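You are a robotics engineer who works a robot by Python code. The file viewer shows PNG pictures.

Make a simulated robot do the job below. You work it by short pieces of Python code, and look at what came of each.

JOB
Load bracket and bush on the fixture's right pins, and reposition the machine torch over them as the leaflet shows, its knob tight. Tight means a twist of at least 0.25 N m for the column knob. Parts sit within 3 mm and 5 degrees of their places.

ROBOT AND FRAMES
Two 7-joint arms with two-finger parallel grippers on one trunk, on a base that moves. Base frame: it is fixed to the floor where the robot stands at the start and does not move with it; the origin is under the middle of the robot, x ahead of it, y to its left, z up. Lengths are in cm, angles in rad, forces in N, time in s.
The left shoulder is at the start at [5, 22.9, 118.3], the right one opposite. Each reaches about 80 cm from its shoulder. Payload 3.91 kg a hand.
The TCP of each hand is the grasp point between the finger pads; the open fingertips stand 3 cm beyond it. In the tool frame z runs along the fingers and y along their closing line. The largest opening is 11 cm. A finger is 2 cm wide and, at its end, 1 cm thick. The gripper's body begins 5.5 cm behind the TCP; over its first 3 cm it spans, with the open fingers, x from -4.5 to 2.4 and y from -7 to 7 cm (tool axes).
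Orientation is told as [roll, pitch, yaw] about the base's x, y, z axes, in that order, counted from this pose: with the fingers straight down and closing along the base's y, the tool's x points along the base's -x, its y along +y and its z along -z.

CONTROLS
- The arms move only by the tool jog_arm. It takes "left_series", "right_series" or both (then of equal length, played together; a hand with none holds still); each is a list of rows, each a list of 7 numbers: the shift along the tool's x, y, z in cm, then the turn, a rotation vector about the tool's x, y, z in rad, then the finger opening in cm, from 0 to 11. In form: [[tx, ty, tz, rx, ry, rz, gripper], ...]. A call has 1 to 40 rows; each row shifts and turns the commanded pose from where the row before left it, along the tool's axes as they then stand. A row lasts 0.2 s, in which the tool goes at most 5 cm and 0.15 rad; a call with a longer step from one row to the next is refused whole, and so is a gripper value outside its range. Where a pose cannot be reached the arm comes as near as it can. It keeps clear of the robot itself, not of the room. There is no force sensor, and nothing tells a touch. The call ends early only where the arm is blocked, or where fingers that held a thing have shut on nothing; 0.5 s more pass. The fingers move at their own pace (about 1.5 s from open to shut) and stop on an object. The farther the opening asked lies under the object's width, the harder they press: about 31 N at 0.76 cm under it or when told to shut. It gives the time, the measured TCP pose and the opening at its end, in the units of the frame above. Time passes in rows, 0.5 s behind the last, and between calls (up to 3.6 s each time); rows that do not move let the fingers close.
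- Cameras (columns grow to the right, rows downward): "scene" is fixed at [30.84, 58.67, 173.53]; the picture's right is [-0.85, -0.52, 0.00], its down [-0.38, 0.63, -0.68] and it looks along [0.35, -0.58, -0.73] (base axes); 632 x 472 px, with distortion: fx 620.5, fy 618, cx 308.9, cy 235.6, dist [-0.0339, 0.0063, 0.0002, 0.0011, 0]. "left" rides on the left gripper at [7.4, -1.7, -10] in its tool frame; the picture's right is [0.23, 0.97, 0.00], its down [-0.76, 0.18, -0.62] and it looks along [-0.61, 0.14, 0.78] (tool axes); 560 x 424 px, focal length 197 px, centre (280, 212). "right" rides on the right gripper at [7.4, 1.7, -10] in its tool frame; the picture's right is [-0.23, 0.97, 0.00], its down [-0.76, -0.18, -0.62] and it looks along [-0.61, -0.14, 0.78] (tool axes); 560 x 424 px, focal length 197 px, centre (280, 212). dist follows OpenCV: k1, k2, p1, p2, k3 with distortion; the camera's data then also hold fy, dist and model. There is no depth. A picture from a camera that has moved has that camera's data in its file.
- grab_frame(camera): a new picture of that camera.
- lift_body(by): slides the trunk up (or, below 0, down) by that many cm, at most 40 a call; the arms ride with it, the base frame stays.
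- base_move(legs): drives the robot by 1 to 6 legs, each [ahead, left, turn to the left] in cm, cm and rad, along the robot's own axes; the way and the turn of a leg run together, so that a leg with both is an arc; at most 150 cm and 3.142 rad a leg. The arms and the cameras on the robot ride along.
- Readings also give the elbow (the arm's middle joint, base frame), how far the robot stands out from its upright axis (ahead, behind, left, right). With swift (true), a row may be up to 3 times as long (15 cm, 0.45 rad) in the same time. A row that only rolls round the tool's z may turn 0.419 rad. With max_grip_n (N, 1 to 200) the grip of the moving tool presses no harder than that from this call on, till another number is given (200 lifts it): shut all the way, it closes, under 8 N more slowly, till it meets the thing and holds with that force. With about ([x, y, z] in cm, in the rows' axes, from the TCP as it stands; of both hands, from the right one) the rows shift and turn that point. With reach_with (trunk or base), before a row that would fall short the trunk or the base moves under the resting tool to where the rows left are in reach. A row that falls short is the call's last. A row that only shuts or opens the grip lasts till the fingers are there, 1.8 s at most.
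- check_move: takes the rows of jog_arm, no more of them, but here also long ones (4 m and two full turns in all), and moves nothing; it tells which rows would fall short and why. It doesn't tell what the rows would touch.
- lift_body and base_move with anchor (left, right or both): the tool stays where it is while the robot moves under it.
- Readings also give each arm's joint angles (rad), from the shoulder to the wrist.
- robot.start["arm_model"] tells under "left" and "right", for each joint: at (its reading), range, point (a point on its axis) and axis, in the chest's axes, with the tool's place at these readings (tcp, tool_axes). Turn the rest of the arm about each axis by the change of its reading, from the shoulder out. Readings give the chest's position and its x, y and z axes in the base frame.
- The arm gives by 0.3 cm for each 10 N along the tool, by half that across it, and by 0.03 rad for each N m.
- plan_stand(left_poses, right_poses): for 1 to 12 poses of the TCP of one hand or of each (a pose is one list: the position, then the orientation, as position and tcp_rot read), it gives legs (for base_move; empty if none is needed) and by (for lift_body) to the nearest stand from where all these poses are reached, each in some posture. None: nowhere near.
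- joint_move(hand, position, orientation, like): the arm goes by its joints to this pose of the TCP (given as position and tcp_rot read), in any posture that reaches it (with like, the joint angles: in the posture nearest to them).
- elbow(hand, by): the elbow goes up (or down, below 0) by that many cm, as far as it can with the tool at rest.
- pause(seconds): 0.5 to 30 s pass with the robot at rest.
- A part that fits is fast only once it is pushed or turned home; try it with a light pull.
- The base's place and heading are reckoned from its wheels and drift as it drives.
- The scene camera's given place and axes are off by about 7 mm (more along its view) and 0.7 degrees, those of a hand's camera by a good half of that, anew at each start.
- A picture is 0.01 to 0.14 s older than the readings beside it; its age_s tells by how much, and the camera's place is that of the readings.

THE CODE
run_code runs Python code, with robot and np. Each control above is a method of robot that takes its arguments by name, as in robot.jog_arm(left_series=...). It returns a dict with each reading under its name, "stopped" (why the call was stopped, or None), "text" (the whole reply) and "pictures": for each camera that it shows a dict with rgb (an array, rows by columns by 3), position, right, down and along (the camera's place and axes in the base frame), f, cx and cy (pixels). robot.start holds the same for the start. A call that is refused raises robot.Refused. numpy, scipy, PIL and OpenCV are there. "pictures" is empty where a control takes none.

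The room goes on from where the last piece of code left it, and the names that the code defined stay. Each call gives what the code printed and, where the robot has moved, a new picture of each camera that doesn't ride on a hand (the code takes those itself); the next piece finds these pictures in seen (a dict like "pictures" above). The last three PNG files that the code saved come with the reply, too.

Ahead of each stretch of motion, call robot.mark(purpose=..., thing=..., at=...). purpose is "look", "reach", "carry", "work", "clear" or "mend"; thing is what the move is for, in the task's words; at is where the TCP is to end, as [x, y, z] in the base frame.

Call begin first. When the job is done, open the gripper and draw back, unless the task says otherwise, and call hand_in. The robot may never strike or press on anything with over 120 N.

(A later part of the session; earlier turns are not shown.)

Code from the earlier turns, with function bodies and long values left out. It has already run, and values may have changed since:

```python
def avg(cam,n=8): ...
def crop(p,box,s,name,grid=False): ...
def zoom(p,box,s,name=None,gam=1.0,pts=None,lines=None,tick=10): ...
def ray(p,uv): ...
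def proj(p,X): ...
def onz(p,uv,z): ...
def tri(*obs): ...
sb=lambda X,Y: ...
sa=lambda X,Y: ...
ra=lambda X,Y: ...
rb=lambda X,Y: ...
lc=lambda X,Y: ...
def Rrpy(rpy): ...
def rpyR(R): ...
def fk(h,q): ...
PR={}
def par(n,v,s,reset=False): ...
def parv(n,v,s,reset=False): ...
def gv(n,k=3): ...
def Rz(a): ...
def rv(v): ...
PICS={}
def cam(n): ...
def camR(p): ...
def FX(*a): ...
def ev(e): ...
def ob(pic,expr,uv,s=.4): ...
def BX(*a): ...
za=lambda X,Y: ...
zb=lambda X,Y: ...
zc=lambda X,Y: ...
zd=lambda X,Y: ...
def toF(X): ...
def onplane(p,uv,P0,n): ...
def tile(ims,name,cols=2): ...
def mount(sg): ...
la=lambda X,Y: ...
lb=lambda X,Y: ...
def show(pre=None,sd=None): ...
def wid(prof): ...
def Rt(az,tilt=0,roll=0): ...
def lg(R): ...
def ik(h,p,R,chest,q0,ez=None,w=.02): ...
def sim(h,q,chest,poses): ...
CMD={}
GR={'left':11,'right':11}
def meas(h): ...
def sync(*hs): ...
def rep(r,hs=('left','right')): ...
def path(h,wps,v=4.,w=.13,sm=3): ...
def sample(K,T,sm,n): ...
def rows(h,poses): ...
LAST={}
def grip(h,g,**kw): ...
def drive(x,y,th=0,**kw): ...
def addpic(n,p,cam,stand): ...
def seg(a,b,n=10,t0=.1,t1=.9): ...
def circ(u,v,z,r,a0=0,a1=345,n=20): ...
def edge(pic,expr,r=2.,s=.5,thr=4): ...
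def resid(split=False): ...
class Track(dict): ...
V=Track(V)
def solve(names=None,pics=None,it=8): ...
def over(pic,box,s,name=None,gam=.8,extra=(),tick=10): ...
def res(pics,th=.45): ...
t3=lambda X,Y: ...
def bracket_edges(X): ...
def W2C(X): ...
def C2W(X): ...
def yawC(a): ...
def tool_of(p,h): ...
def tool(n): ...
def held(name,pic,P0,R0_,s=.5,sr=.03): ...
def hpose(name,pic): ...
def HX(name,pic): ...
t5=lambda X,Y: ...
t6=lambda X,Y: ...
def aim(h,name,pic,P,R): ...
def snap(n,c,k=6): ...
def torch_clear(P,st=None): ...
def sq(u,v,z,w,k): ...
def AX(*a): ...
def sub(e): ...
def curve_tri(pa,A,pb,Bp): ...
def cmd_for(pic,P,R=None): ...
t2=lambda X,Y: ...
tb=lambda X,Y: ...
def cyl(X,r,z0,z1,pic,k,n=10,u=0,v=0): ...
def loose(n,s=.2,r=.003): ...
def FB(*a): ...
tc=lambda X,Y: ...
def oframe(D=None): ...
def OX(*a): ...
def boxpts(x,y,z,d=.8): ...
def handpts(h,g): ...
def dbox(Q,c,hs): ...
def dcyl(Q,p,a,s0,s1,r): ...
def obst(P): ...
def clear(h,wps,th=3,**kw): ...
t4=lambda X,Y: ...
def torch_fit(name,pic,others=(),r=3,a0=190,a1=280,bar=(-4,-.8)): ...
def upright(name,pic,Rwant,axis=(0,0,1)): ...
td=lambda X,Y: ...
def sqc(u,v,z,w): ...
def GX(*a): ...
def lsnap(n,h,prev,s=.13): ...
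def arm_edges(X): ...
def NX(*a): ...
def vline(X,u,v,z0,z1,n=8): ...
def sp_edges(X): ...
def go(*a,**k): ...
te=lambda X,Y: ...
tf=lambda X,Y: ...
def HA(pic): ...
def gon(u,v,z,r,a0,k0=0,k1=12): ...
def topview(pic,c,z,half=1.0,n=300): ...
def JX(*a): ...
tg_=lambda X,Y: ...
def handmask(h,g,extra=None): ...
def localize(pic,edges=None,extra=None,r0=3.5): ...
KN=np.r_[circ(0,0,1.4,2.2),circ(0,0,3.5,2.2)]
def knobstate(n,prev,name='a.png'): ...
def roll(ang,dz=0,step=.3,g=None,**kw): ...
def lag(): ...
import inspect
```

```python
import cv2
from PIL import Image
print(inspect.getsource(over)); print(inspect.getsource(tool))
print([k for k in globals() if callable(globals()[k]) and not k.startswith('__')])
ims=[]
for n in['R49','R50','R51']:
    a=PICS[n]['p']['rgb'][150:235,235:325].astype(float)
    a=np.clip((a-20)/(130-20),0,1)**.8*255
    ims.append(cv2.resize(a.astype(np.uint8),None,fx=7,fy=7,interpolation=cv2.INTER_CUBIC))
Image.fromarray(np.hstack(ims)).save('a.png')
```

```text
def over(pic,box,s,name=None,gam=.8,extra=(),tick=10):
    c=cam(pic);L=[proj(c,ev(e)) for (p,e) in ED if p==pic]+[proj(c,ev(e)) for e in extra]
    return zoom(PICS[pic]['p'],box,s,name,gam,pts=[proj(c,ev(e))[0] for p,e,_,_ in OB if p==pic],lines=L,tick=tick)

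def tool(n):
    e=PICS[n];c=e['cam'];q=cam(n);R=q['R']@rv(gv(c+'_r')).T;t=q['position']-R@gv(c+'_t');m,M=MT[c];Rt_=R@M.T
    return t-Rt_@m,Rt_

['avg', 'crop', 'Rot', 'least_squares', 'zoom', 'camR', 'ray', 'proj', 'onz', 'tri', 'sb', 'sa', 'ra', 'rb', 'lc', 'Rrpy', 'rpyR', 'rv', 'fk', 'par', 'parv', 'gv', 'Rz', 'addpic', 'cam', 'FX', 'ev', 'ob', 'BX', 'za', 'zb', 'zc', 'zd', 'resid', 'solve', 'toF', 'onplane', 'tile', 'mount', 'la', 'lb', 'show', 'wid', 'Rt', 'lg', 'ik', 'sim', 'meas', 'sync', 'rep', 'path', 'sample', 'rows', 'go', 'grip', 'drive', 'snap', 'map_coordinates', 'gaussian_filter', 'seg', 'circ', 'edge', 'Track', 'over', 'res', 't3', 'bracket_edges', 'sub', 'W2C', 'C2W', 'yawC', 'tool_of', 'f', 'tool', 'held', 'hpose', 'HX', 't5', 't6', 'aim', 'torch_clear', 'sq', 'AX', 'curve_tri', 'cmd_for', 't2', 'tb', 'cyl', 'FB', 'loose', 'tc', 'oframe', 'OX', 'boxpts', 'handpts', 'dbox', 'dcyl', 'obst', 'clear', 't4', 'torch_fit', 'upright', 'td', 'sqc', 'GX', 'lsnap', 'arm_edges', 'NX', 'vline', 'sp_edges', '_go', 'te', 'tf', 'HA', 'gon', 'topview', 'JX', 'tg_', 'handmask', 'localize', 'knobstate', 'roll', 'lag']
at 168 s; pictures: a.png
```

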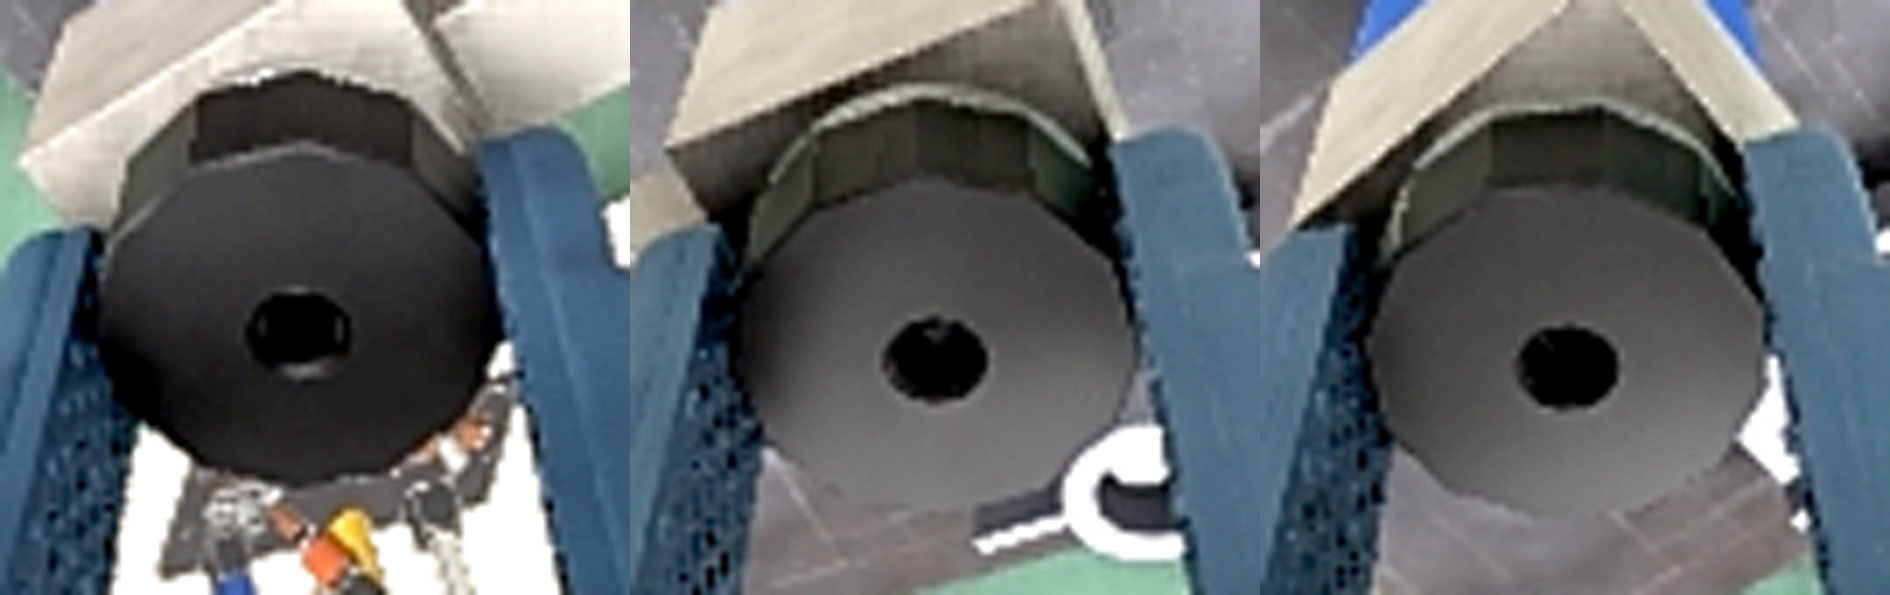

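```python
Pg=np.array(W2C(FX(V['yu'],V['yv'],13.42+4.2)));Rg=Rt(0,60);pre=Pg-7*Rg[:,2];print(Pg,pre)
c=CMD['right'][0];y0=np.degrees(2.639)
wp=[(c+[0,0,3],Rt(y0+20),6,2),([78,-1,113],Rt(y0+80),6.5),([74,5,115],Rt(y0+150,25),6.5),([73.5,13.5,112],Rt(355,55),6.5),(pre,Rg,6.5,2.5)]
g0=GR['right'];GR['right']=5.6
clear('right',wp,w=.14);go(right=wp,w=.14,check=True);GR['right']=g0
snap('S45','scene');im=zoom(PICS['S45']['p'],(100,120,380,340),4,'a.png')
```

```text
[ 81.559  14.718 105.547] [ 75.497  14.718 109.047]
0 [ 2.05  0.45 -2.03  1.6  -1.14  1.35  1.47] 0.0 [ 63. -25. 131.]
4 [ 2.06  0.47 -1.94  1.59 -1.13  1.45  0.97] 0.0 [ 62. -26. 131.]
8 [ 2.06  0.48 -1.85  1.61 -1.14  1.52  0.46] 0.0 [ 62. -26. 131.]
12 [ 2.06  0.42 -1.79  1.6  -1.17  1.63  0.01] 0.0 [ 63. -25. 132.]
16 [ 2.09  0.29 -1.77  1.62 -1.24  1.74 -0.38] 0.0 [ 63. -20. 133.]
20 [ 2.13  0.18 -1.75  1.69 -1.35  1.78 -0.73] 0.0 [ 63. -17. 135.]
24 [ 2.17  0.07 -1.79  1.88 -1.65  1.66 -0.89] 0.0 [ 63. -14. 136.]
28 [ 2.17 -0.01 -1.91  2.02 -2.04  1.5  -0.98] 0.0 [ 63. -11. 136.]
30 [ 2.14 -0.04 -1.98  2.02 -2.17  1.46 -0.95] 0.0 [ 63. -10. 135.]
31 {('finger', 'colR'): (1.5, 0), ('finger', 'hub'): (0.7, 0), ('finger', 'arm'): (1.7, 0), ('cam', 'lead'): (0.4, 15), ('finger', 'torch'): (1.8, 25)}
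NOT MOVED 31 every row is in reach
at 168 s; pictures: scene, a.png
```

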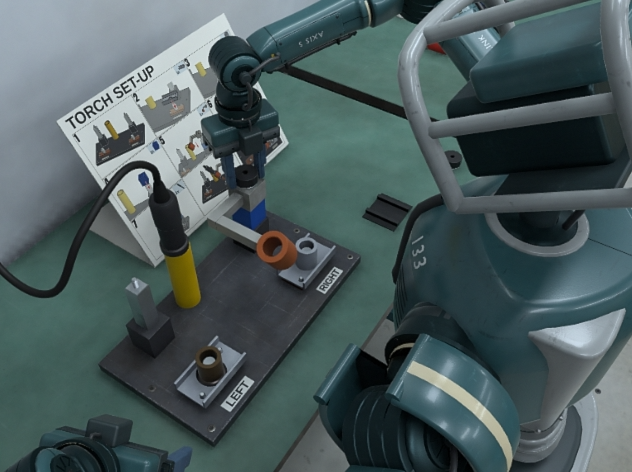

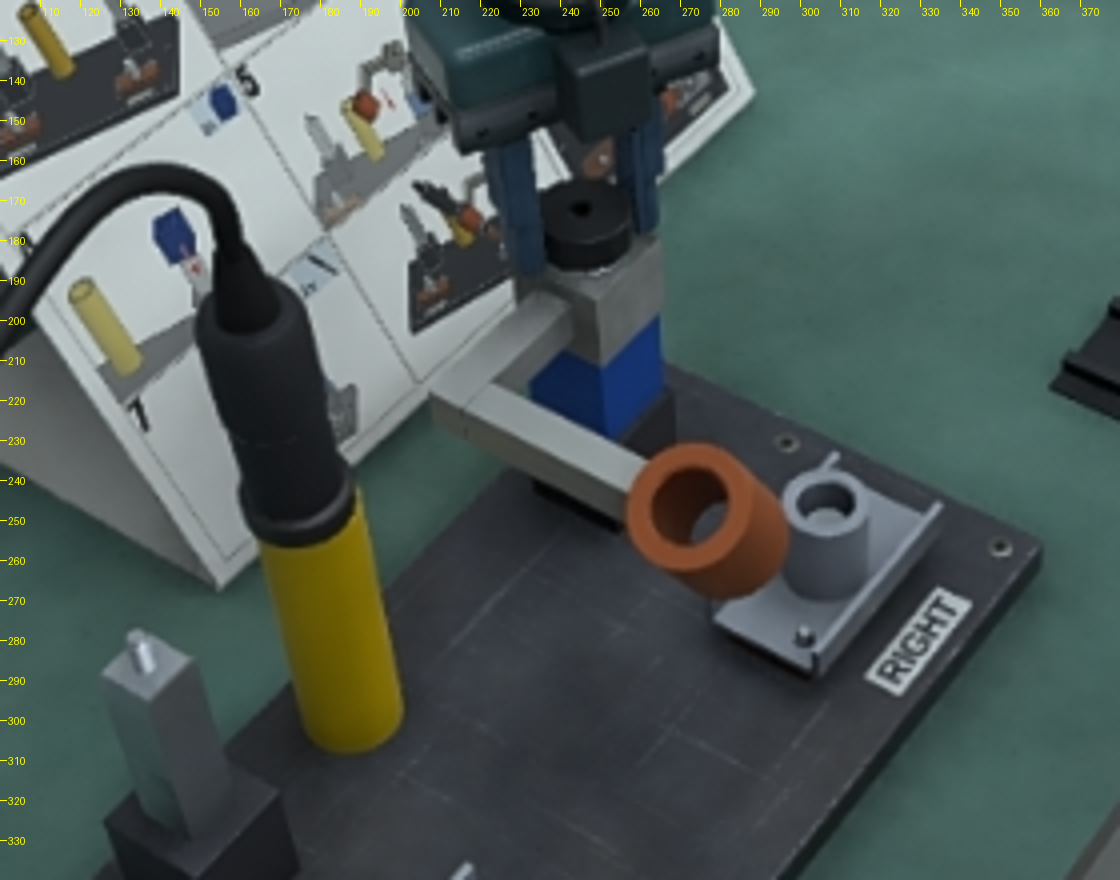

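```python
lsnap('L42','left','L41',.1);localize('L42')
parv('Y',[0,0.15,0],.25,True);parv('Yr',[-.02,0,0],.03,True)
def yframe(): return FX(gv('Y')+[V['yu'],V['yv'],V['yh']]),rv(gv('Yr'))
def YX(*a):
    t,R=yframe();return t+np.array(a,float).reshape(-1,3).squeeze()@R.T
for r in(3,2,1.5):
    for p in('S45','L42'):
        for sg in(1,-1):
            edge(p,f'cyl(YX,rh1,2.5,5.5,"{p}",{sg},6)',r);edge(p,f'cyl(YX,rh2,6.5,10.5,"{p}",{sg},8)',r)
    edge('S45','YX(circ(0,0,0.05,rcol,90,190,10))',r);edge('L42','YX(circ(0,0,0.05,rcol,70,170,8))',r)
    sd=solve(['Y'],['S45','L42'])
print(gv('Y'),gv('Yr'),sd,yframe()[0])
parv('Z',[0,0,0],.15,True);parv('Zr',[0,0,0],.015,True)
def zframe():
    t,R=oframe(0);return t+gv('Z'),R@rv(gv('Zr'))
def ZX(*a):
    t,R=zframe();return t+np.array(a,float).reshape(-1,3).squeeze()@R.T
par('ri',1.6,.15)
ex=lambda p:['ZX(circ(0,0,0,ro))','ZX(circ(0,0,0,ri))','ZX(circ(0,0,-lo,ro))','ZX(circ(0,0,-lo,ri))']
print(proj(cam('L42'),np.array([zframe()[0],yframe()[0]])))
a=over('S45',(130,170,320,290),6,'a.png',extra=ex('S45'))
b=over('L42',(100,20,400,240),4,'b.png',extra=ex('L42'),tick=20)
```

```text
L42 n 106 mad 0.33 sd [0.082 0.085 0.078 0.001 0.001 0.002]
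[-0.03   0.257  0.167] [-0.032  0.001  0.001] {'Y0': np.float64(0.0494017038524968), 'Y1': np.float64(0.04669183370305493), 'Y2': np.float64(0.0524240299057013), 'Yr0': np.float64(0.013270249918214296), 'Yr1': np.float64(0.016954355084631806), 'Yr2': np.float64(0.029843995329635265)} [ 81.444  15.156 101.459]
[[231.77  223.991]
 [294.513 228.925]]
at 168 s; pictures: a.png, b.png
```

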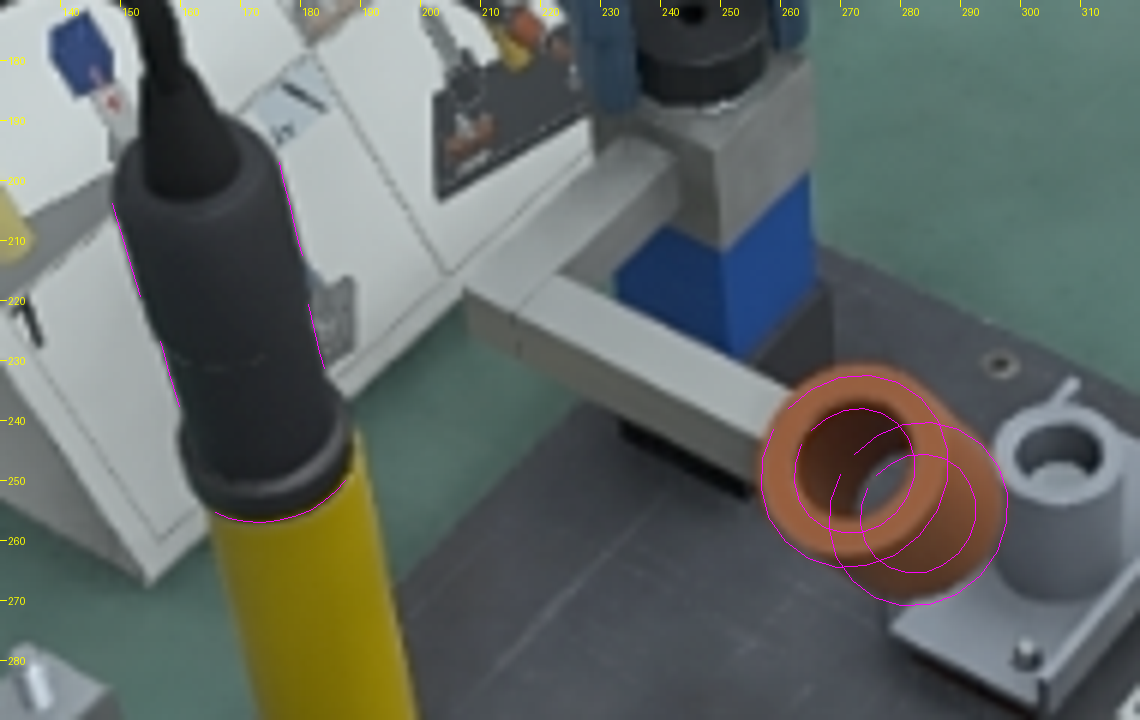

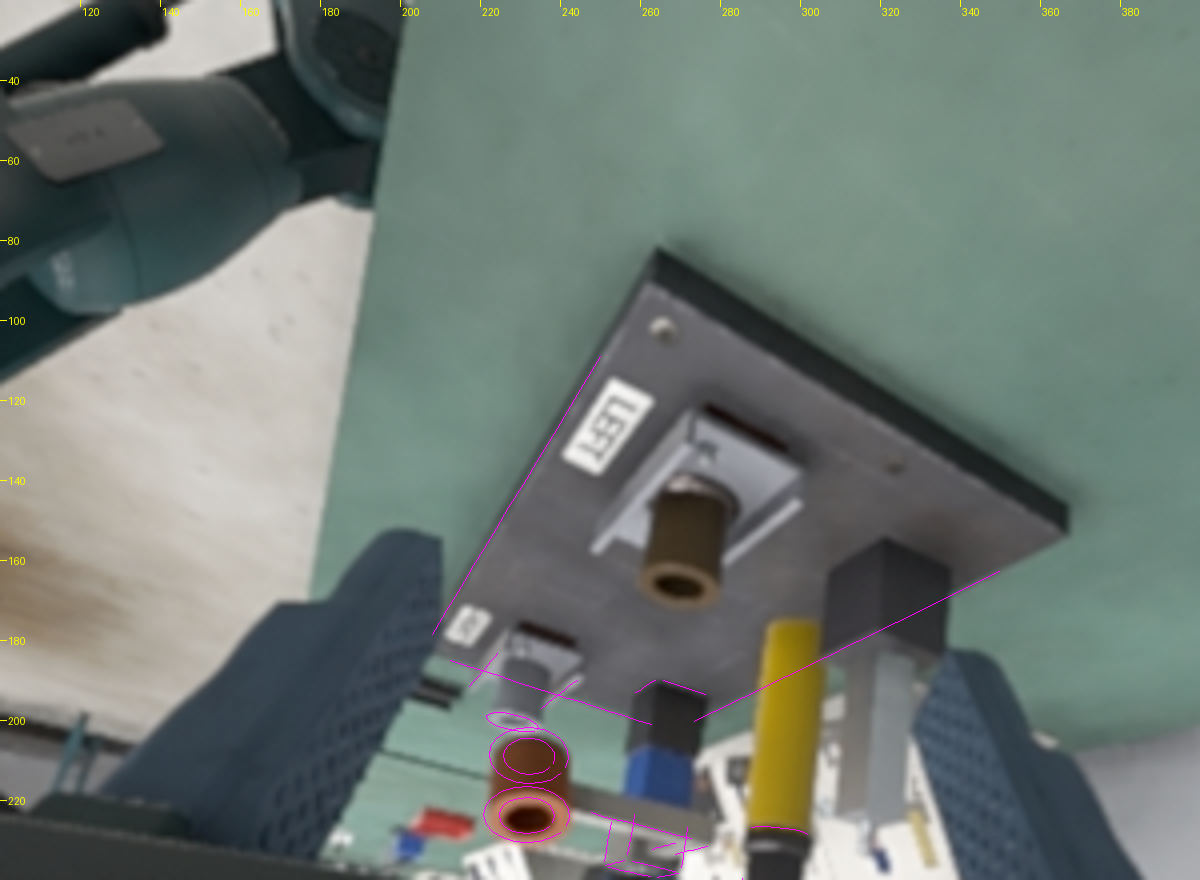

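```python
Pg=np.array(W2C(YX(0,0,4.2)));Rg=rv([-.03,0,0])@Rt(0,60);pre=Pg-7*Rg[:,2];print(Pg,pre)
c=CMD['right'][0]
wp=[(c+[0,0,3],Rt(y0+20),6,2),([77,-2,112],Rt(y0+80),6.5),([72.5,1.5,114],Rt(y0+150,22),6.5),([72.5,12.5,112],Rt(352,52),6.5),(pre,Rg,6.5,2.5)]
g0=GR['right'];GR['right']=5.6
clear('right',wp,w=.14);GR['right']=g0
robot.mark(purpose='clear',thing='column knob',at=[80.1,-1.6,108.9])
print('lag held',lag());grip('right',5.6,max_grip_n=200);print('lag open',lag())
lsnap('R52','right','R51',.15);localize('R52',extra=KN);print(lg(tool('R52')[1]@tool('R51')[1].T))
im=over('R52',(140,60,420,260),4,'a.png',gam=.7,tick=20)
```

```text
[ 81.541  15.11  105.656] [ 75.479  15.215 109.155]
0 [ 2.05  0.45 -2.03  1.6  -1.14  1.35  1.47] 0.0 [ 63. -25. 131.]
4 [ 2.06  0.48 -1.94  1.6  -1.14  1.44  0.97] 0.0 [ 62. -26. 131.]
8 [ 2.06  0.52 -1.86  1.66 -1.15  1.51  0.47] 0.0 [ 62. -27. 131.]
12 [ 2.06  0.49 -1.8   1.69 -1.18  1.61  0.02] 0.0 [ 62. -26. 132.]
16 [ 2.09  0.39 -1.77  1.74 -1.24  1.71 -0.37] 0.0 [ 63. -24. 133.]
20 [ 2.12  0.3  -1.75  1.84 -1.35  1.75 -0.72] 0.0 [ 63. -21. 134.]
24 [ 2.16  0.13 -1.78  1.96 -1.64  1.66 -0.88] 0.0 [ 63. -16. 135.]
28 [ 2.16 -0.02 -1.9   2.02 -2.02  1.52 -0.99] 0.0 [ 63. -11. 135.]
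30 [ 2.14 -0.06 -1.97  1.99 -2.15  1.48 -0.98] 0.0 [ 63. -10. 134.]
31 {('finger', 'colR'): (1.5, 0), ('finger', 'hub'): (0.7, 0), ('finger', 'arm'): (1.7, 0), ('finger', 'torch'): (2.1, 30)}
lag held 0.006773386088835115
t 168.5 stopped None base [31.88, 9.61, -0.004] chest [31.85, 9.35, 118.55]
  right [ 80.12  -1.55 105.96] [0.001, 0.005, 2.636] g 5.56 dev [0.02 0.07 0.1 ] [-0.003 -0.004 -0.003] 
     q [2.051, 0.44, -2.033, 1.595, -1.138, 1.34, 1.504] el [62.72, -25.28, 131.08]
lag open -0.0032260860327503527
R52 n 83 mad 0.21 sd [0.026 0.028 0.038 0.001 0.001 0.001]
[-0.002 -0.001 -0.009]
at 168 s; pictures: scene, a.png
```

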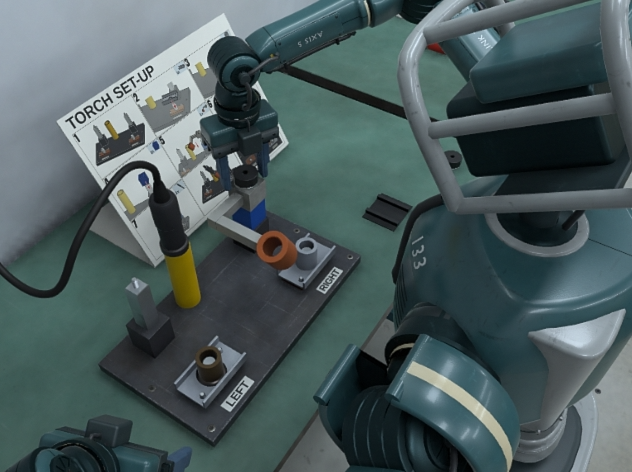

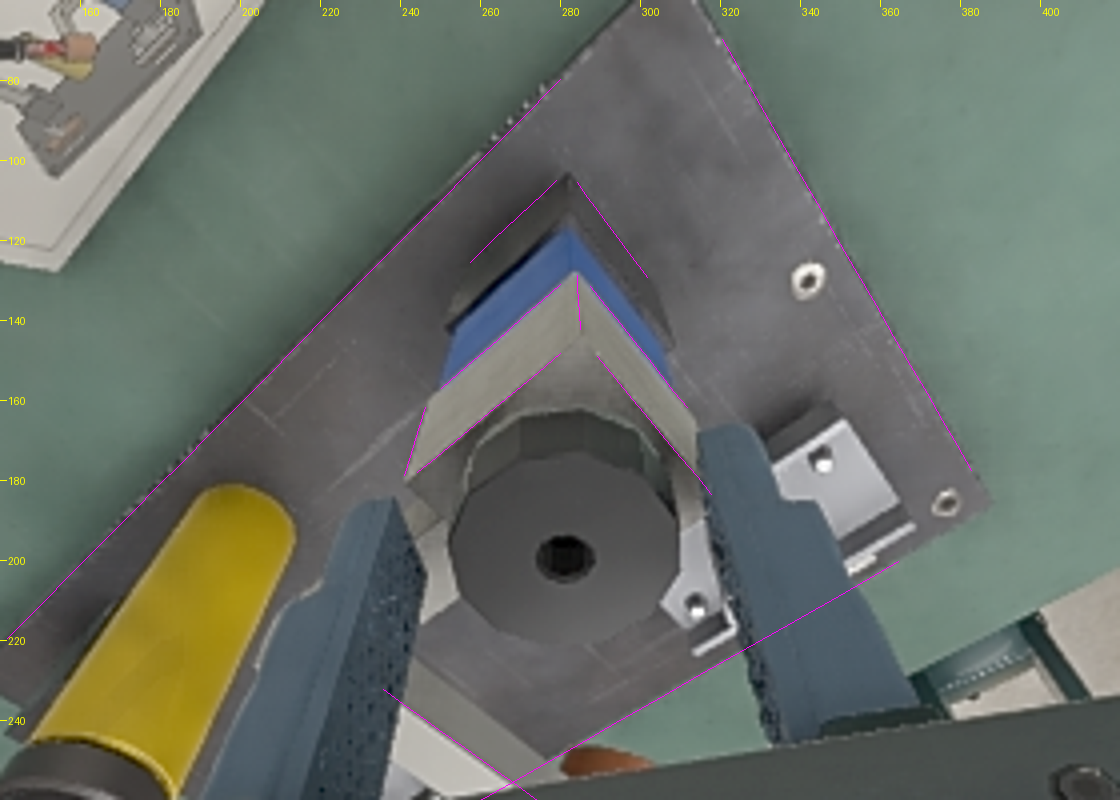

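```python
snap('S46','scene')
print([k for k in PICS if k[0]=='S'][-8:])
def oc(n):
    a=PICS[n]['p']['rgb'][222:278,248:305].astype(float);m=np.clip((a[...,0]-a[...,2])/(a.sum(2)+1)/.15,0,1);yy,xx=np.mgrid[222:278,248:305]
    return (m*xx).sum()/m.sum(),(m*yy).sum()/m.sum(),m.sum()
for n in [k for k in PICS if k[0]=='S'][-8:]: print(n,np.round(oc(n),2))
tile([zoom(PICS[n]['p'],(200,150,310,280),7) for n in('S44','S46')],'a.png')
# knob pose from R52 and S46
parv('KF',[0,0,16.5],.3,True);par('KFa',0,.3)
def kg(i,dz=0,n=4):
    a=V['KFa']+np.radians(30)*np.array([i,i+1]);P=np.c_[V['kr']*np.cos(a),V['kr']*np.sin(a),[dz,dz]]
    return FX(gv('KF')+[V['cu'],0,0]+P[0]+np.outer(np.linspace(.2,.8,n),P[1]-P[0]))
V['KFa']=float((2.639+.027+np.radians(21.5)+np.radians(15))%np.radians(30));PR['KFa']=(V['KFa'],.2)
for r in(3,2,1.2):
    for i in range(12): edge('R52',f'kg({i})',r)
    edge('R52','FX(circ(cu+KF0,KF1,KF2,.5))',r);sd=solve(['KF'],['R52'])
print(gv('KF'),V['KFa'],sd)
im=over('R52',(230,140,330,235),9,'b.png',gam=.7)
```

```text
['S25', 'S32', 'S35', 'S38', 'S41', 'S44', 'S45', 'S46']
code90:5: RuntimeWarning: invalid value encountered in scalar divide
  return (m*xx).sum()/m.sum(),(m*yy).sum()/m.sum(),m.sum()
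S25 [nan nan  0.]
S32 [nan nan  0.]
S35 [284.66 230.28 411.46]
S38 [ 276.02  250.43 1170.28]
S41 [ 276.09  250.41 1180.45]
S44 [ 276.06  250.41 1182.57]
S45 [ 276.02  249.44 1198.38]
S46 [ 276.02  249.44 1199.19]
[-0.138  0.133 16.402] 0.2277475109339799 {'KF0': np.float64(0.019165325902290132), 'KF1': np.float64(0.015837939249582576), 'KF2': np.float64(0.03504831913219157), 'KFa': np.float64(0.025185631346744165)}
at 168 s; pictures: a.png, b.png
```

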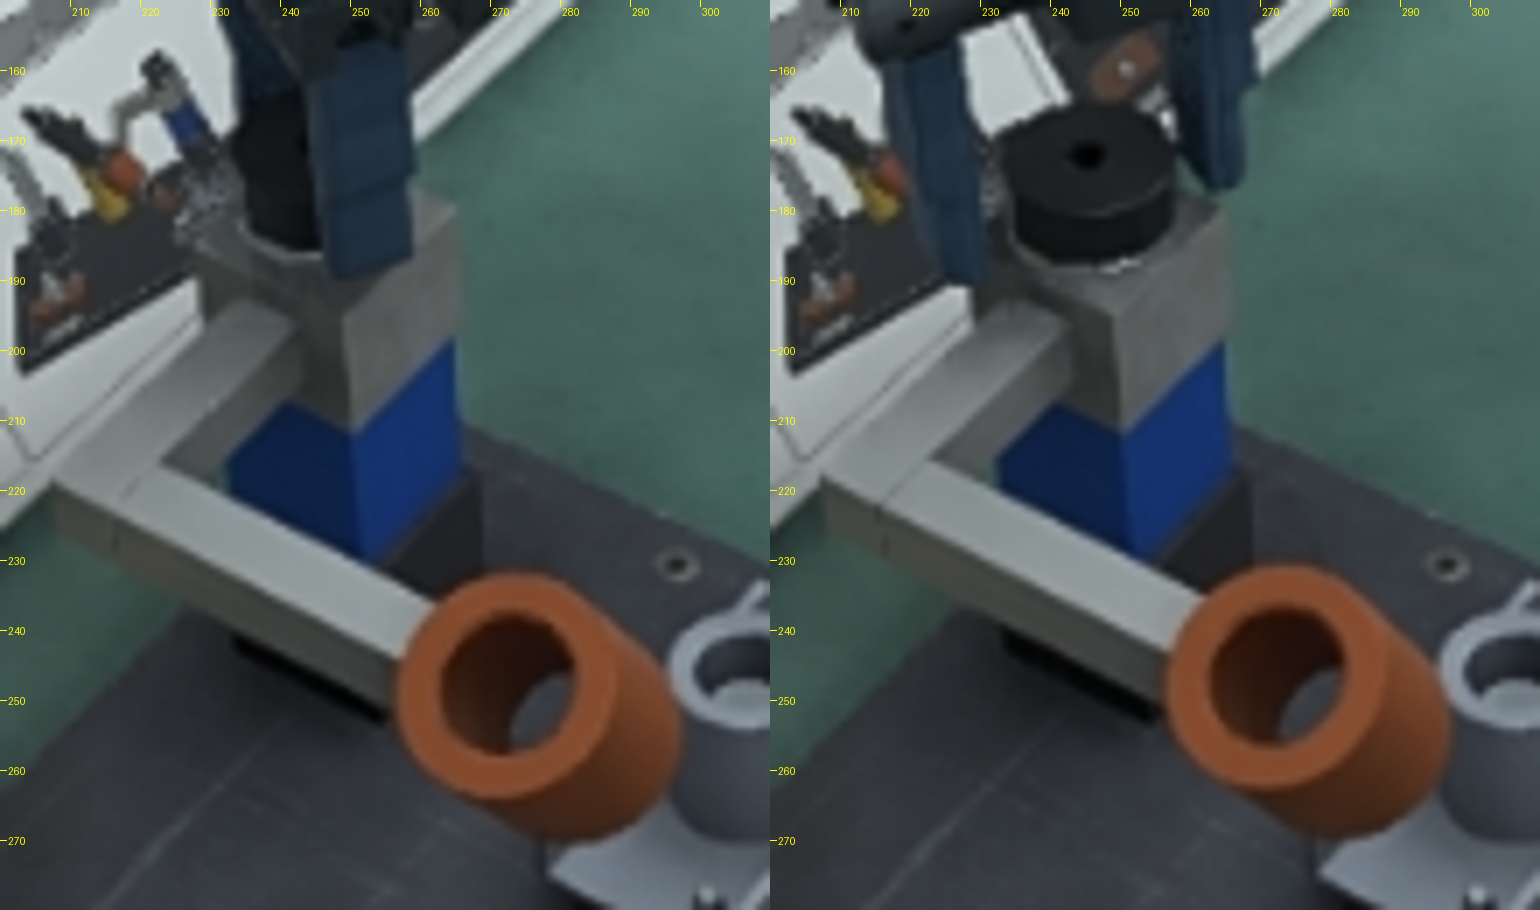

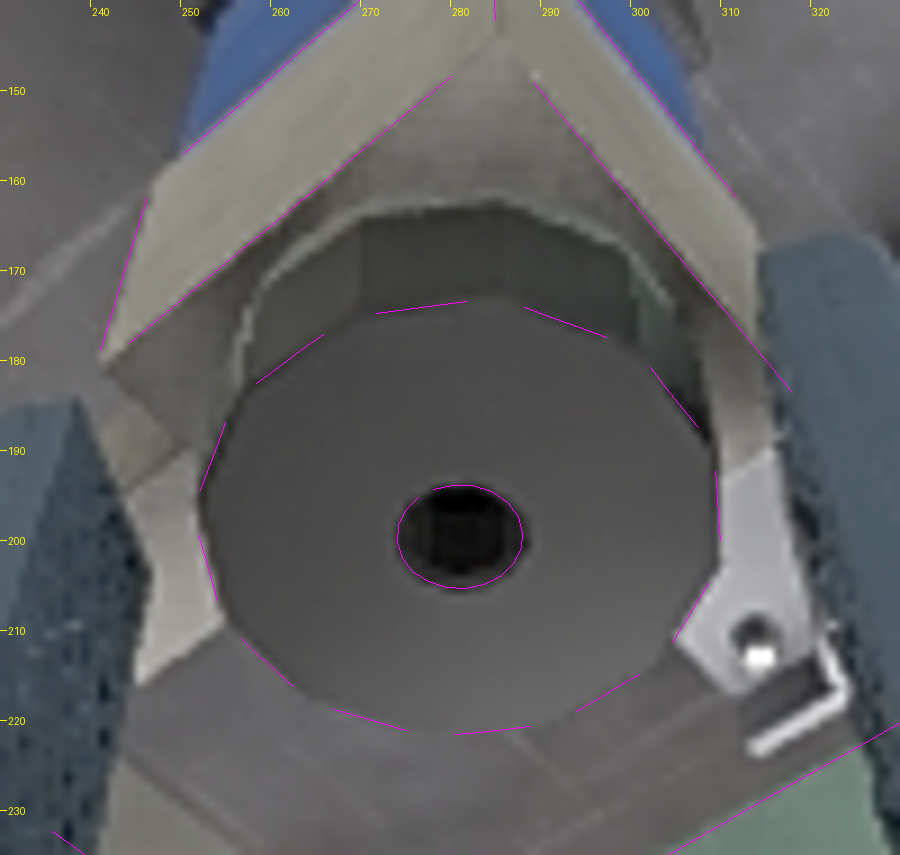

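```python
robot.mark(purpose='reach',thing='machine torch',at=[float(x) for x in Pg])
go(right=wp,w=.14)
lsnap('R53','right','R52',.2);snap('S47','scene')
for k in('Jr0','Jr1','J2'): V[k]=0.
localize('R53')
im=over('R53',(0,0,560,424),3,'a.png',gam=.7,tick=20,extra=ex('R53')+[f'cyl(YX,rh1,2,5.5,"R53",{sg},6)' for sg in(1,-1)]+['YX(circ(0,0,0,rcol))','FX(circ(yu,yv,0,yo))'])
```

```text
t 175.2 stopped None base [31.88, 9.61, -0.004] chest [31.84, 9.36, 118.53]
  right [ 75.55  15.17 109.19] [-0.065, -1.045, 0.056] g 6.48 dev [ 0.07 -0.05  0.04] [-0.003  0.001 -0.   ] 
     q [2.136, -0.063, -1.974, 1.986, -2.152, 1.475, -0.991] el [63.27, -9.92, 134.51]
R53 n 84 mad 0.17 sd [0.065 0.038 0.03  0.001 0.002 0.002]
at 175 s; pictures: scene, a.png
```

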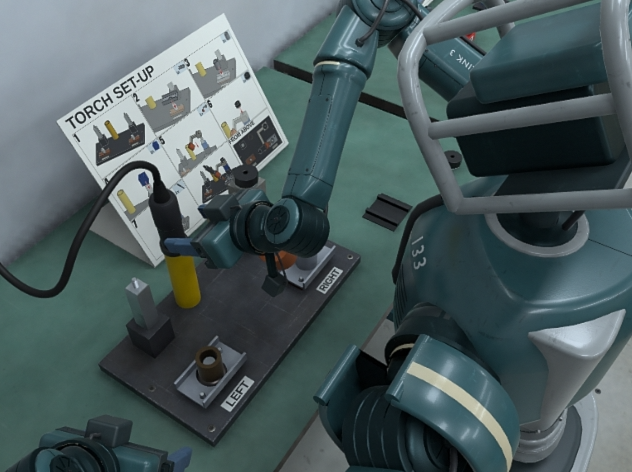

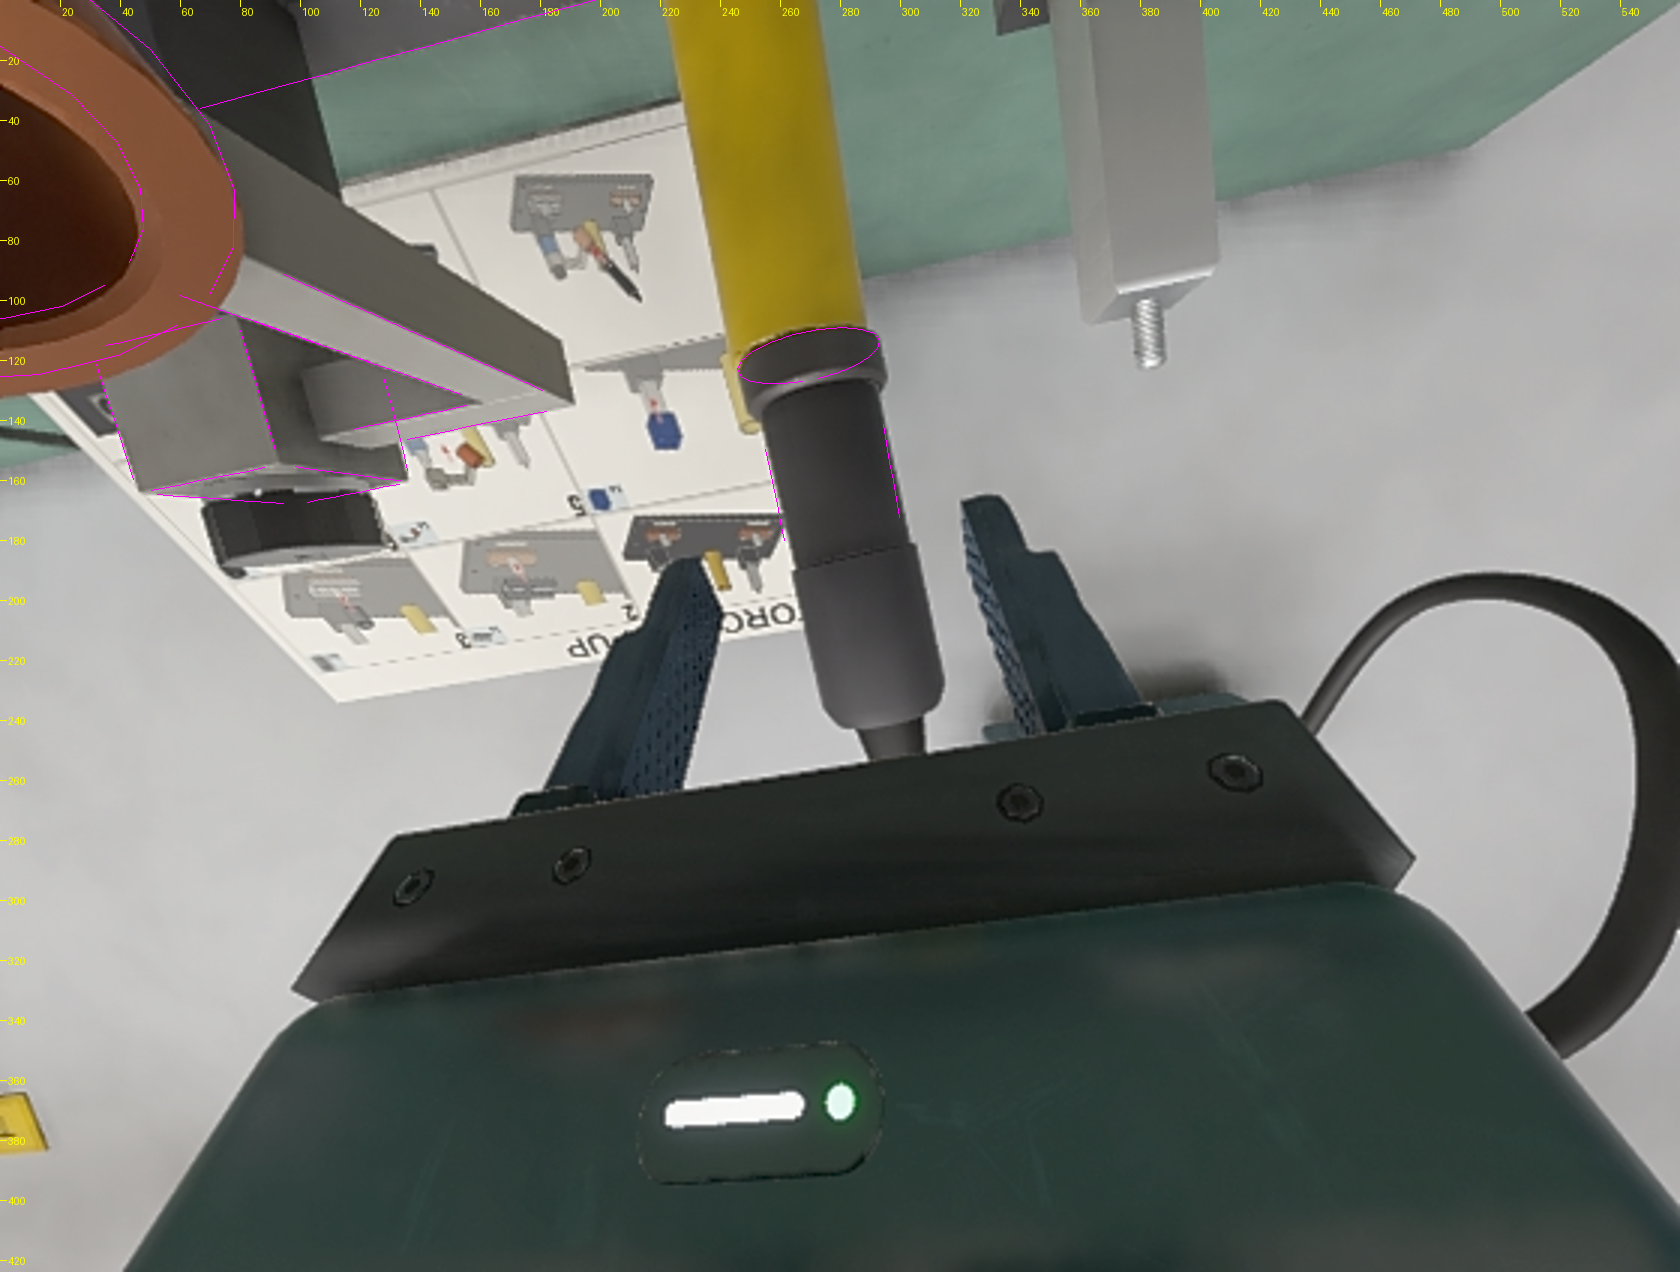

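```python
par('rch',1.85,.15)
for r in(3,2,1.5):
    for sg in(1,-1):
        edge('R53',f'cyl(YX,rh1,2.5,5.5,"R53",{sg},6)',r);edge('R53',f'cyl(YX,rh2,6.5,10.3,"R53",{sg},8)',r);edge('R53',f'cyl(FX,yo,4,12,"R53",{sg},8,yu,yv)',r)
    edge('R53','YX(circ(0,0,0.05,rcol,120,230,10))',r)
    edge('S46','ZX(circ(0,0,0,ro,-60,130,14))',r);edge('S46','ZX(circ(0,0,-lo,ro,150,290,12))',r);edge('S46','ZX(circ(0,0,-.25,ri,-110,40,12))',r);edge('S46','ZX(circ(0,0,-lo,ri,-10,-80,6))',r)
    for sg in(1,-1):
        for p in('S46','L42'): edge(p,f'cyl(ZX,ro,-4.5,-.5,"{p}",{sg},6)',r)
    edge('L42','ZX(circ(0,0,0,ro,190,350,8))',r)
    edge('R53','ZX(circ(0,0,0,ro,-50,30,12))',r*2,1.)
    sd=solve(['Y','Z','ri','R53_','J'],['S45','S46','L42','R53','R52'])
print(gv('Y'),gv('Yr'),gv('Z'),gv('Zr'),V['ri'],gv('J'),gv('Jr'),gv('R53_t'));res(['S46','R53'])
a=over('S46',(240,215,320,285),10,extra=[]);b=over('R53',(0,0,320,280),2.5,gam=.7,tick=20);tile([a,b],'a.png')
print(cmd_for('R53',YX(0,0,4.2))[0],Pg)
```

```text
[0.053 0.205 0.127] [-0.064 -0.041 -0.003] [ 0.22  -0.245  0.083] [ 0.02   0.003 -0.001] 1.5623177952068796 [-0.027 -0.019 -0.069] [ 0.004 -0.004  0.002] [-0.133 -0.059 -0.162]
R53 JX(sq(0,0,hz0,hw,0)) 2 0.25 0.85
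R53 JX(sq(0,0,hz1,hw,0)) 7 0.33 0.77
R53 JX(sq(0,0,hz1,hw,1)) 4 0.4 0.53
R53 JX(seg([hw,hw,hz0],[hw,hw,hz1],5)) 2 -0.57 0.15
R53 JX(seg([-hw,-hw,hz0],[-hw,-hw,hz1],5)) 4 -0.15 0.76
R53 YX(circ(0,0,0.05,rcol,120,230,10)) 10 -0.21 0.51
S46 cyl(ZX,ro,-4.5,-.5,"S46",-1,6) 4 -0.1 0.47
R53 ZX(circ(0,0,0,ro,-50,30,12)) 12 -0.17 0.71
Traceback (most recent call last):
  File "code92", line 13, in <module>
    a=over('S46',(240,215,320,285),10,extra=[]);b=over('R53',(0,0,320,280),2.5,gam=.7,tick=20);tile([a,b],'a.png')
                                                  ~~~~^^^^^^^^^^^^^^^^^^^^^^^^^^^^^^^^^^^^^^^^
  File "code14", line 70, in over
    return zoom(PICS[pic]['p'],box,s,name,gam,pts=[proj(c,ev(e))[0] for p,e,_,_ in OB if p==pic],lines=L,tick=tick)
  File "code3", line 9, in zoom
    im=Image.fromarray(a).crop(box);im=im.resize((im.width*s,im.height*s),Image.BICUBIC)
                                       ~~~~~~~~~^^^^^^^^^^^^^^^^^^^^^^^^^^^^^^^^^^^^^^^^
TypeError: 'float' object cannot be interpreted as an integer
at 175 s; pictures: none, as the robot has not moved
```

```python
a=over('S46',(240,215,320,285),10,extra=[]);b=over('R53',(0,0,320,280),3,gam=.7,tick=20);tile([a,b],'a.png')
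print(cmd_for('R53',YX(0,0,4.2))[0],Pg, toF(YX(0,0,-10))-[V['yu'],V['yv'],0])
```

```text
[ 81.384  15.227 105.767] [ 81.541  15.11  105.656] [ 0.481 -0.427  3.52 ]
at 175 s; pictures: a.png
```

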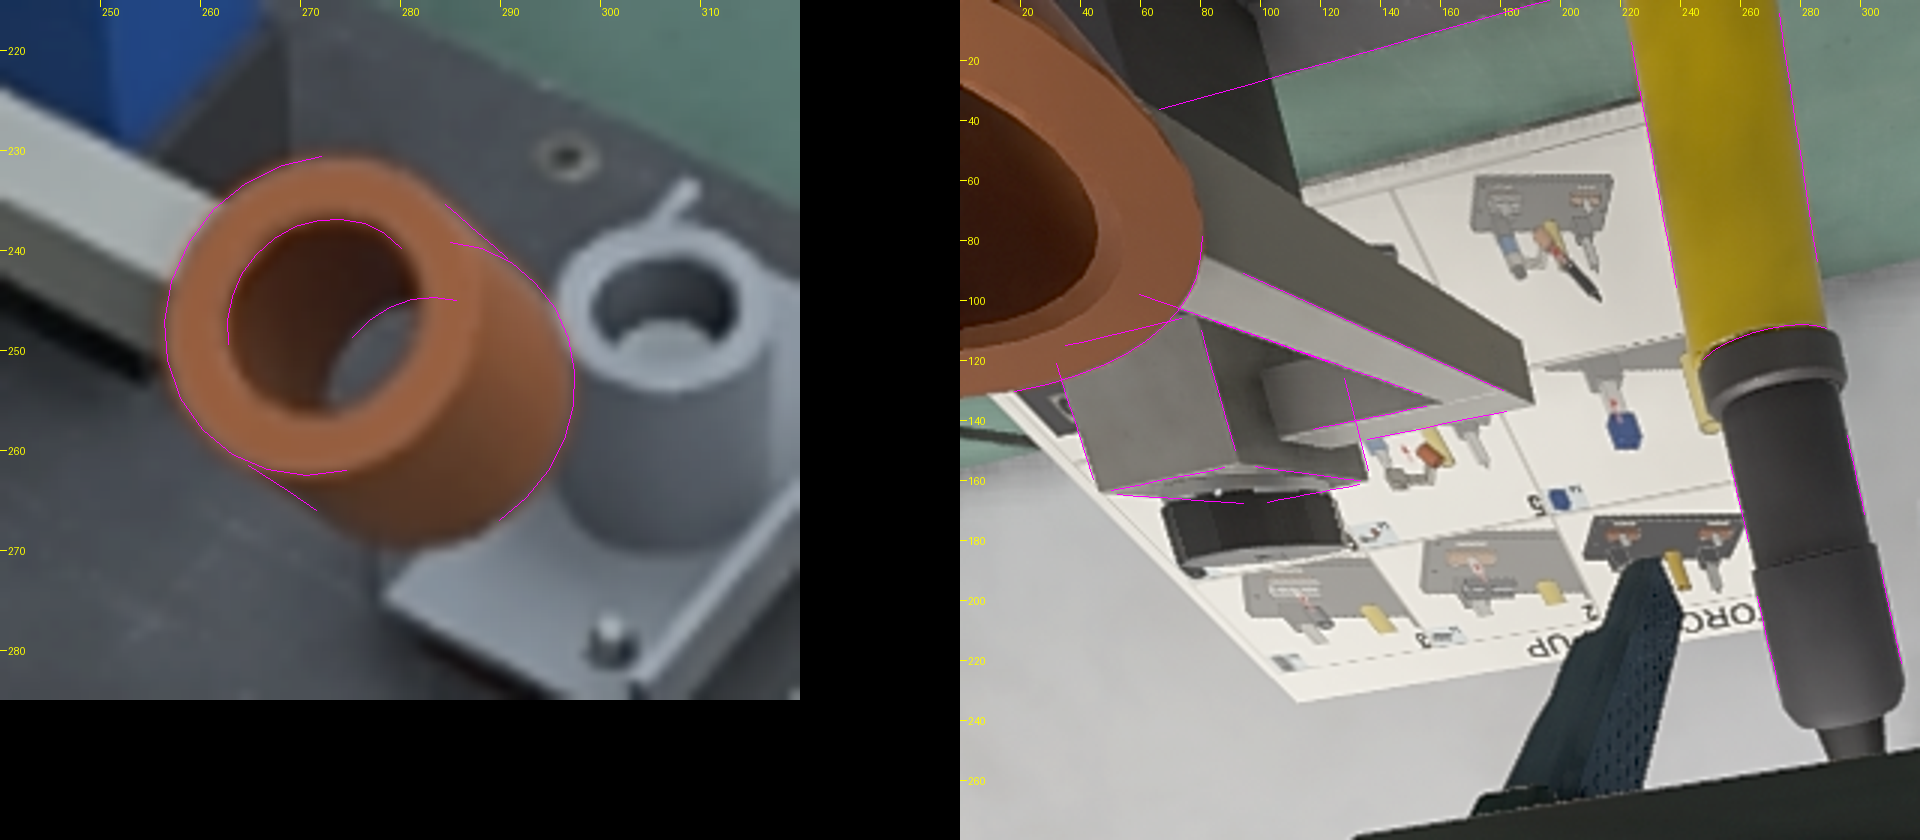

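```python
P=YX(0,0,3.9)+[0,-.25,0];Pg,Rg=cmd_for('R53',P,rv([-.02,0,0])@Rt(0,60));print(Pg,rpyR(Rg))
wp=[(Pg,Rg,5.2,2)];clear('right',wp)
robot.mark(purpose='reach',thing='machine torch',at=[float(x) for x in Pg])
go(right=wp);grip('right',0)
lsnap('R54','right','R53',.13);snap('S48','scene');lsnap('L43','left','L42',.05);localize('R54')
held('HW','R54',*yframe(),s=.3,sr=.04);V['HW_t1']=0
im=over('R54',(0,0,560,330),3,'a.png',gam=.7,tick=20,extra=[f'cyl(HX("HW","R54"),rh1,2,5.5,"R54",{sg},6)' for sg in(1,-1)]+['HX("HW","R54")(circ(0,0,0,rcol))'])
```

```text
[ 81.396  14.958 105.467] [-0.036 -1.048  0.027]
0 [ 2.13 -0.06 -1.98  1.98 -2.16  1.47 -0.99] 0.0 [ 63. -10. 134.]
4 [ 2.04 -0.06 -2.09  1.84 -2.27  1.36 -1.02] 0.0 [ 65. -10. 132.]
5 [ 2.03 -0.06 -2.09  1.83 -2.27  1.35 -1.02] 0.0 [ 65. -10. 131.]
6 {('finger', 'torch'): (0.3, 5), ('finger', 'tube'): (2.0, 5), ('body', 'torch'): (1.6, 5)}
t 176.7 stopped None base [31.88, 9.61, -0.004] chest [31.85, 9.36, 118.53]
  right [ 81.59  14.87 105.43] [-0.051, -1.048, 0.04] g 5.27 dev [ 0.19 -0.09 -0.04] [-0.008 -0.     0.   ] 
     q [2.032, -0.059, -2.094, 1.824, -2.274, 1.342, -1.031] el [64.64, -10.52, 131.37]
t 177.5 stopped None base [31.88, 9.61, -0.004] chest [31.85, 9.36, 118.53]
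  right [ 81.52  14.97 105.37] [-0.053, -1.051, 0.034] g 3.64 dev [ 0.12  0.01 -0.1 ] [-0.008 -0.003 -0.008] 
     q [2.03, -0.065, -2.093, 1.819, -2.269, 1.349, -1.03] el [64.89, -9.77, 131.31]
R54 n 43 mad 0.22 sd [0.062 0.054 0.028 0.002 0.003 0.002]
at 178 s; pictures: scene, a.png
```

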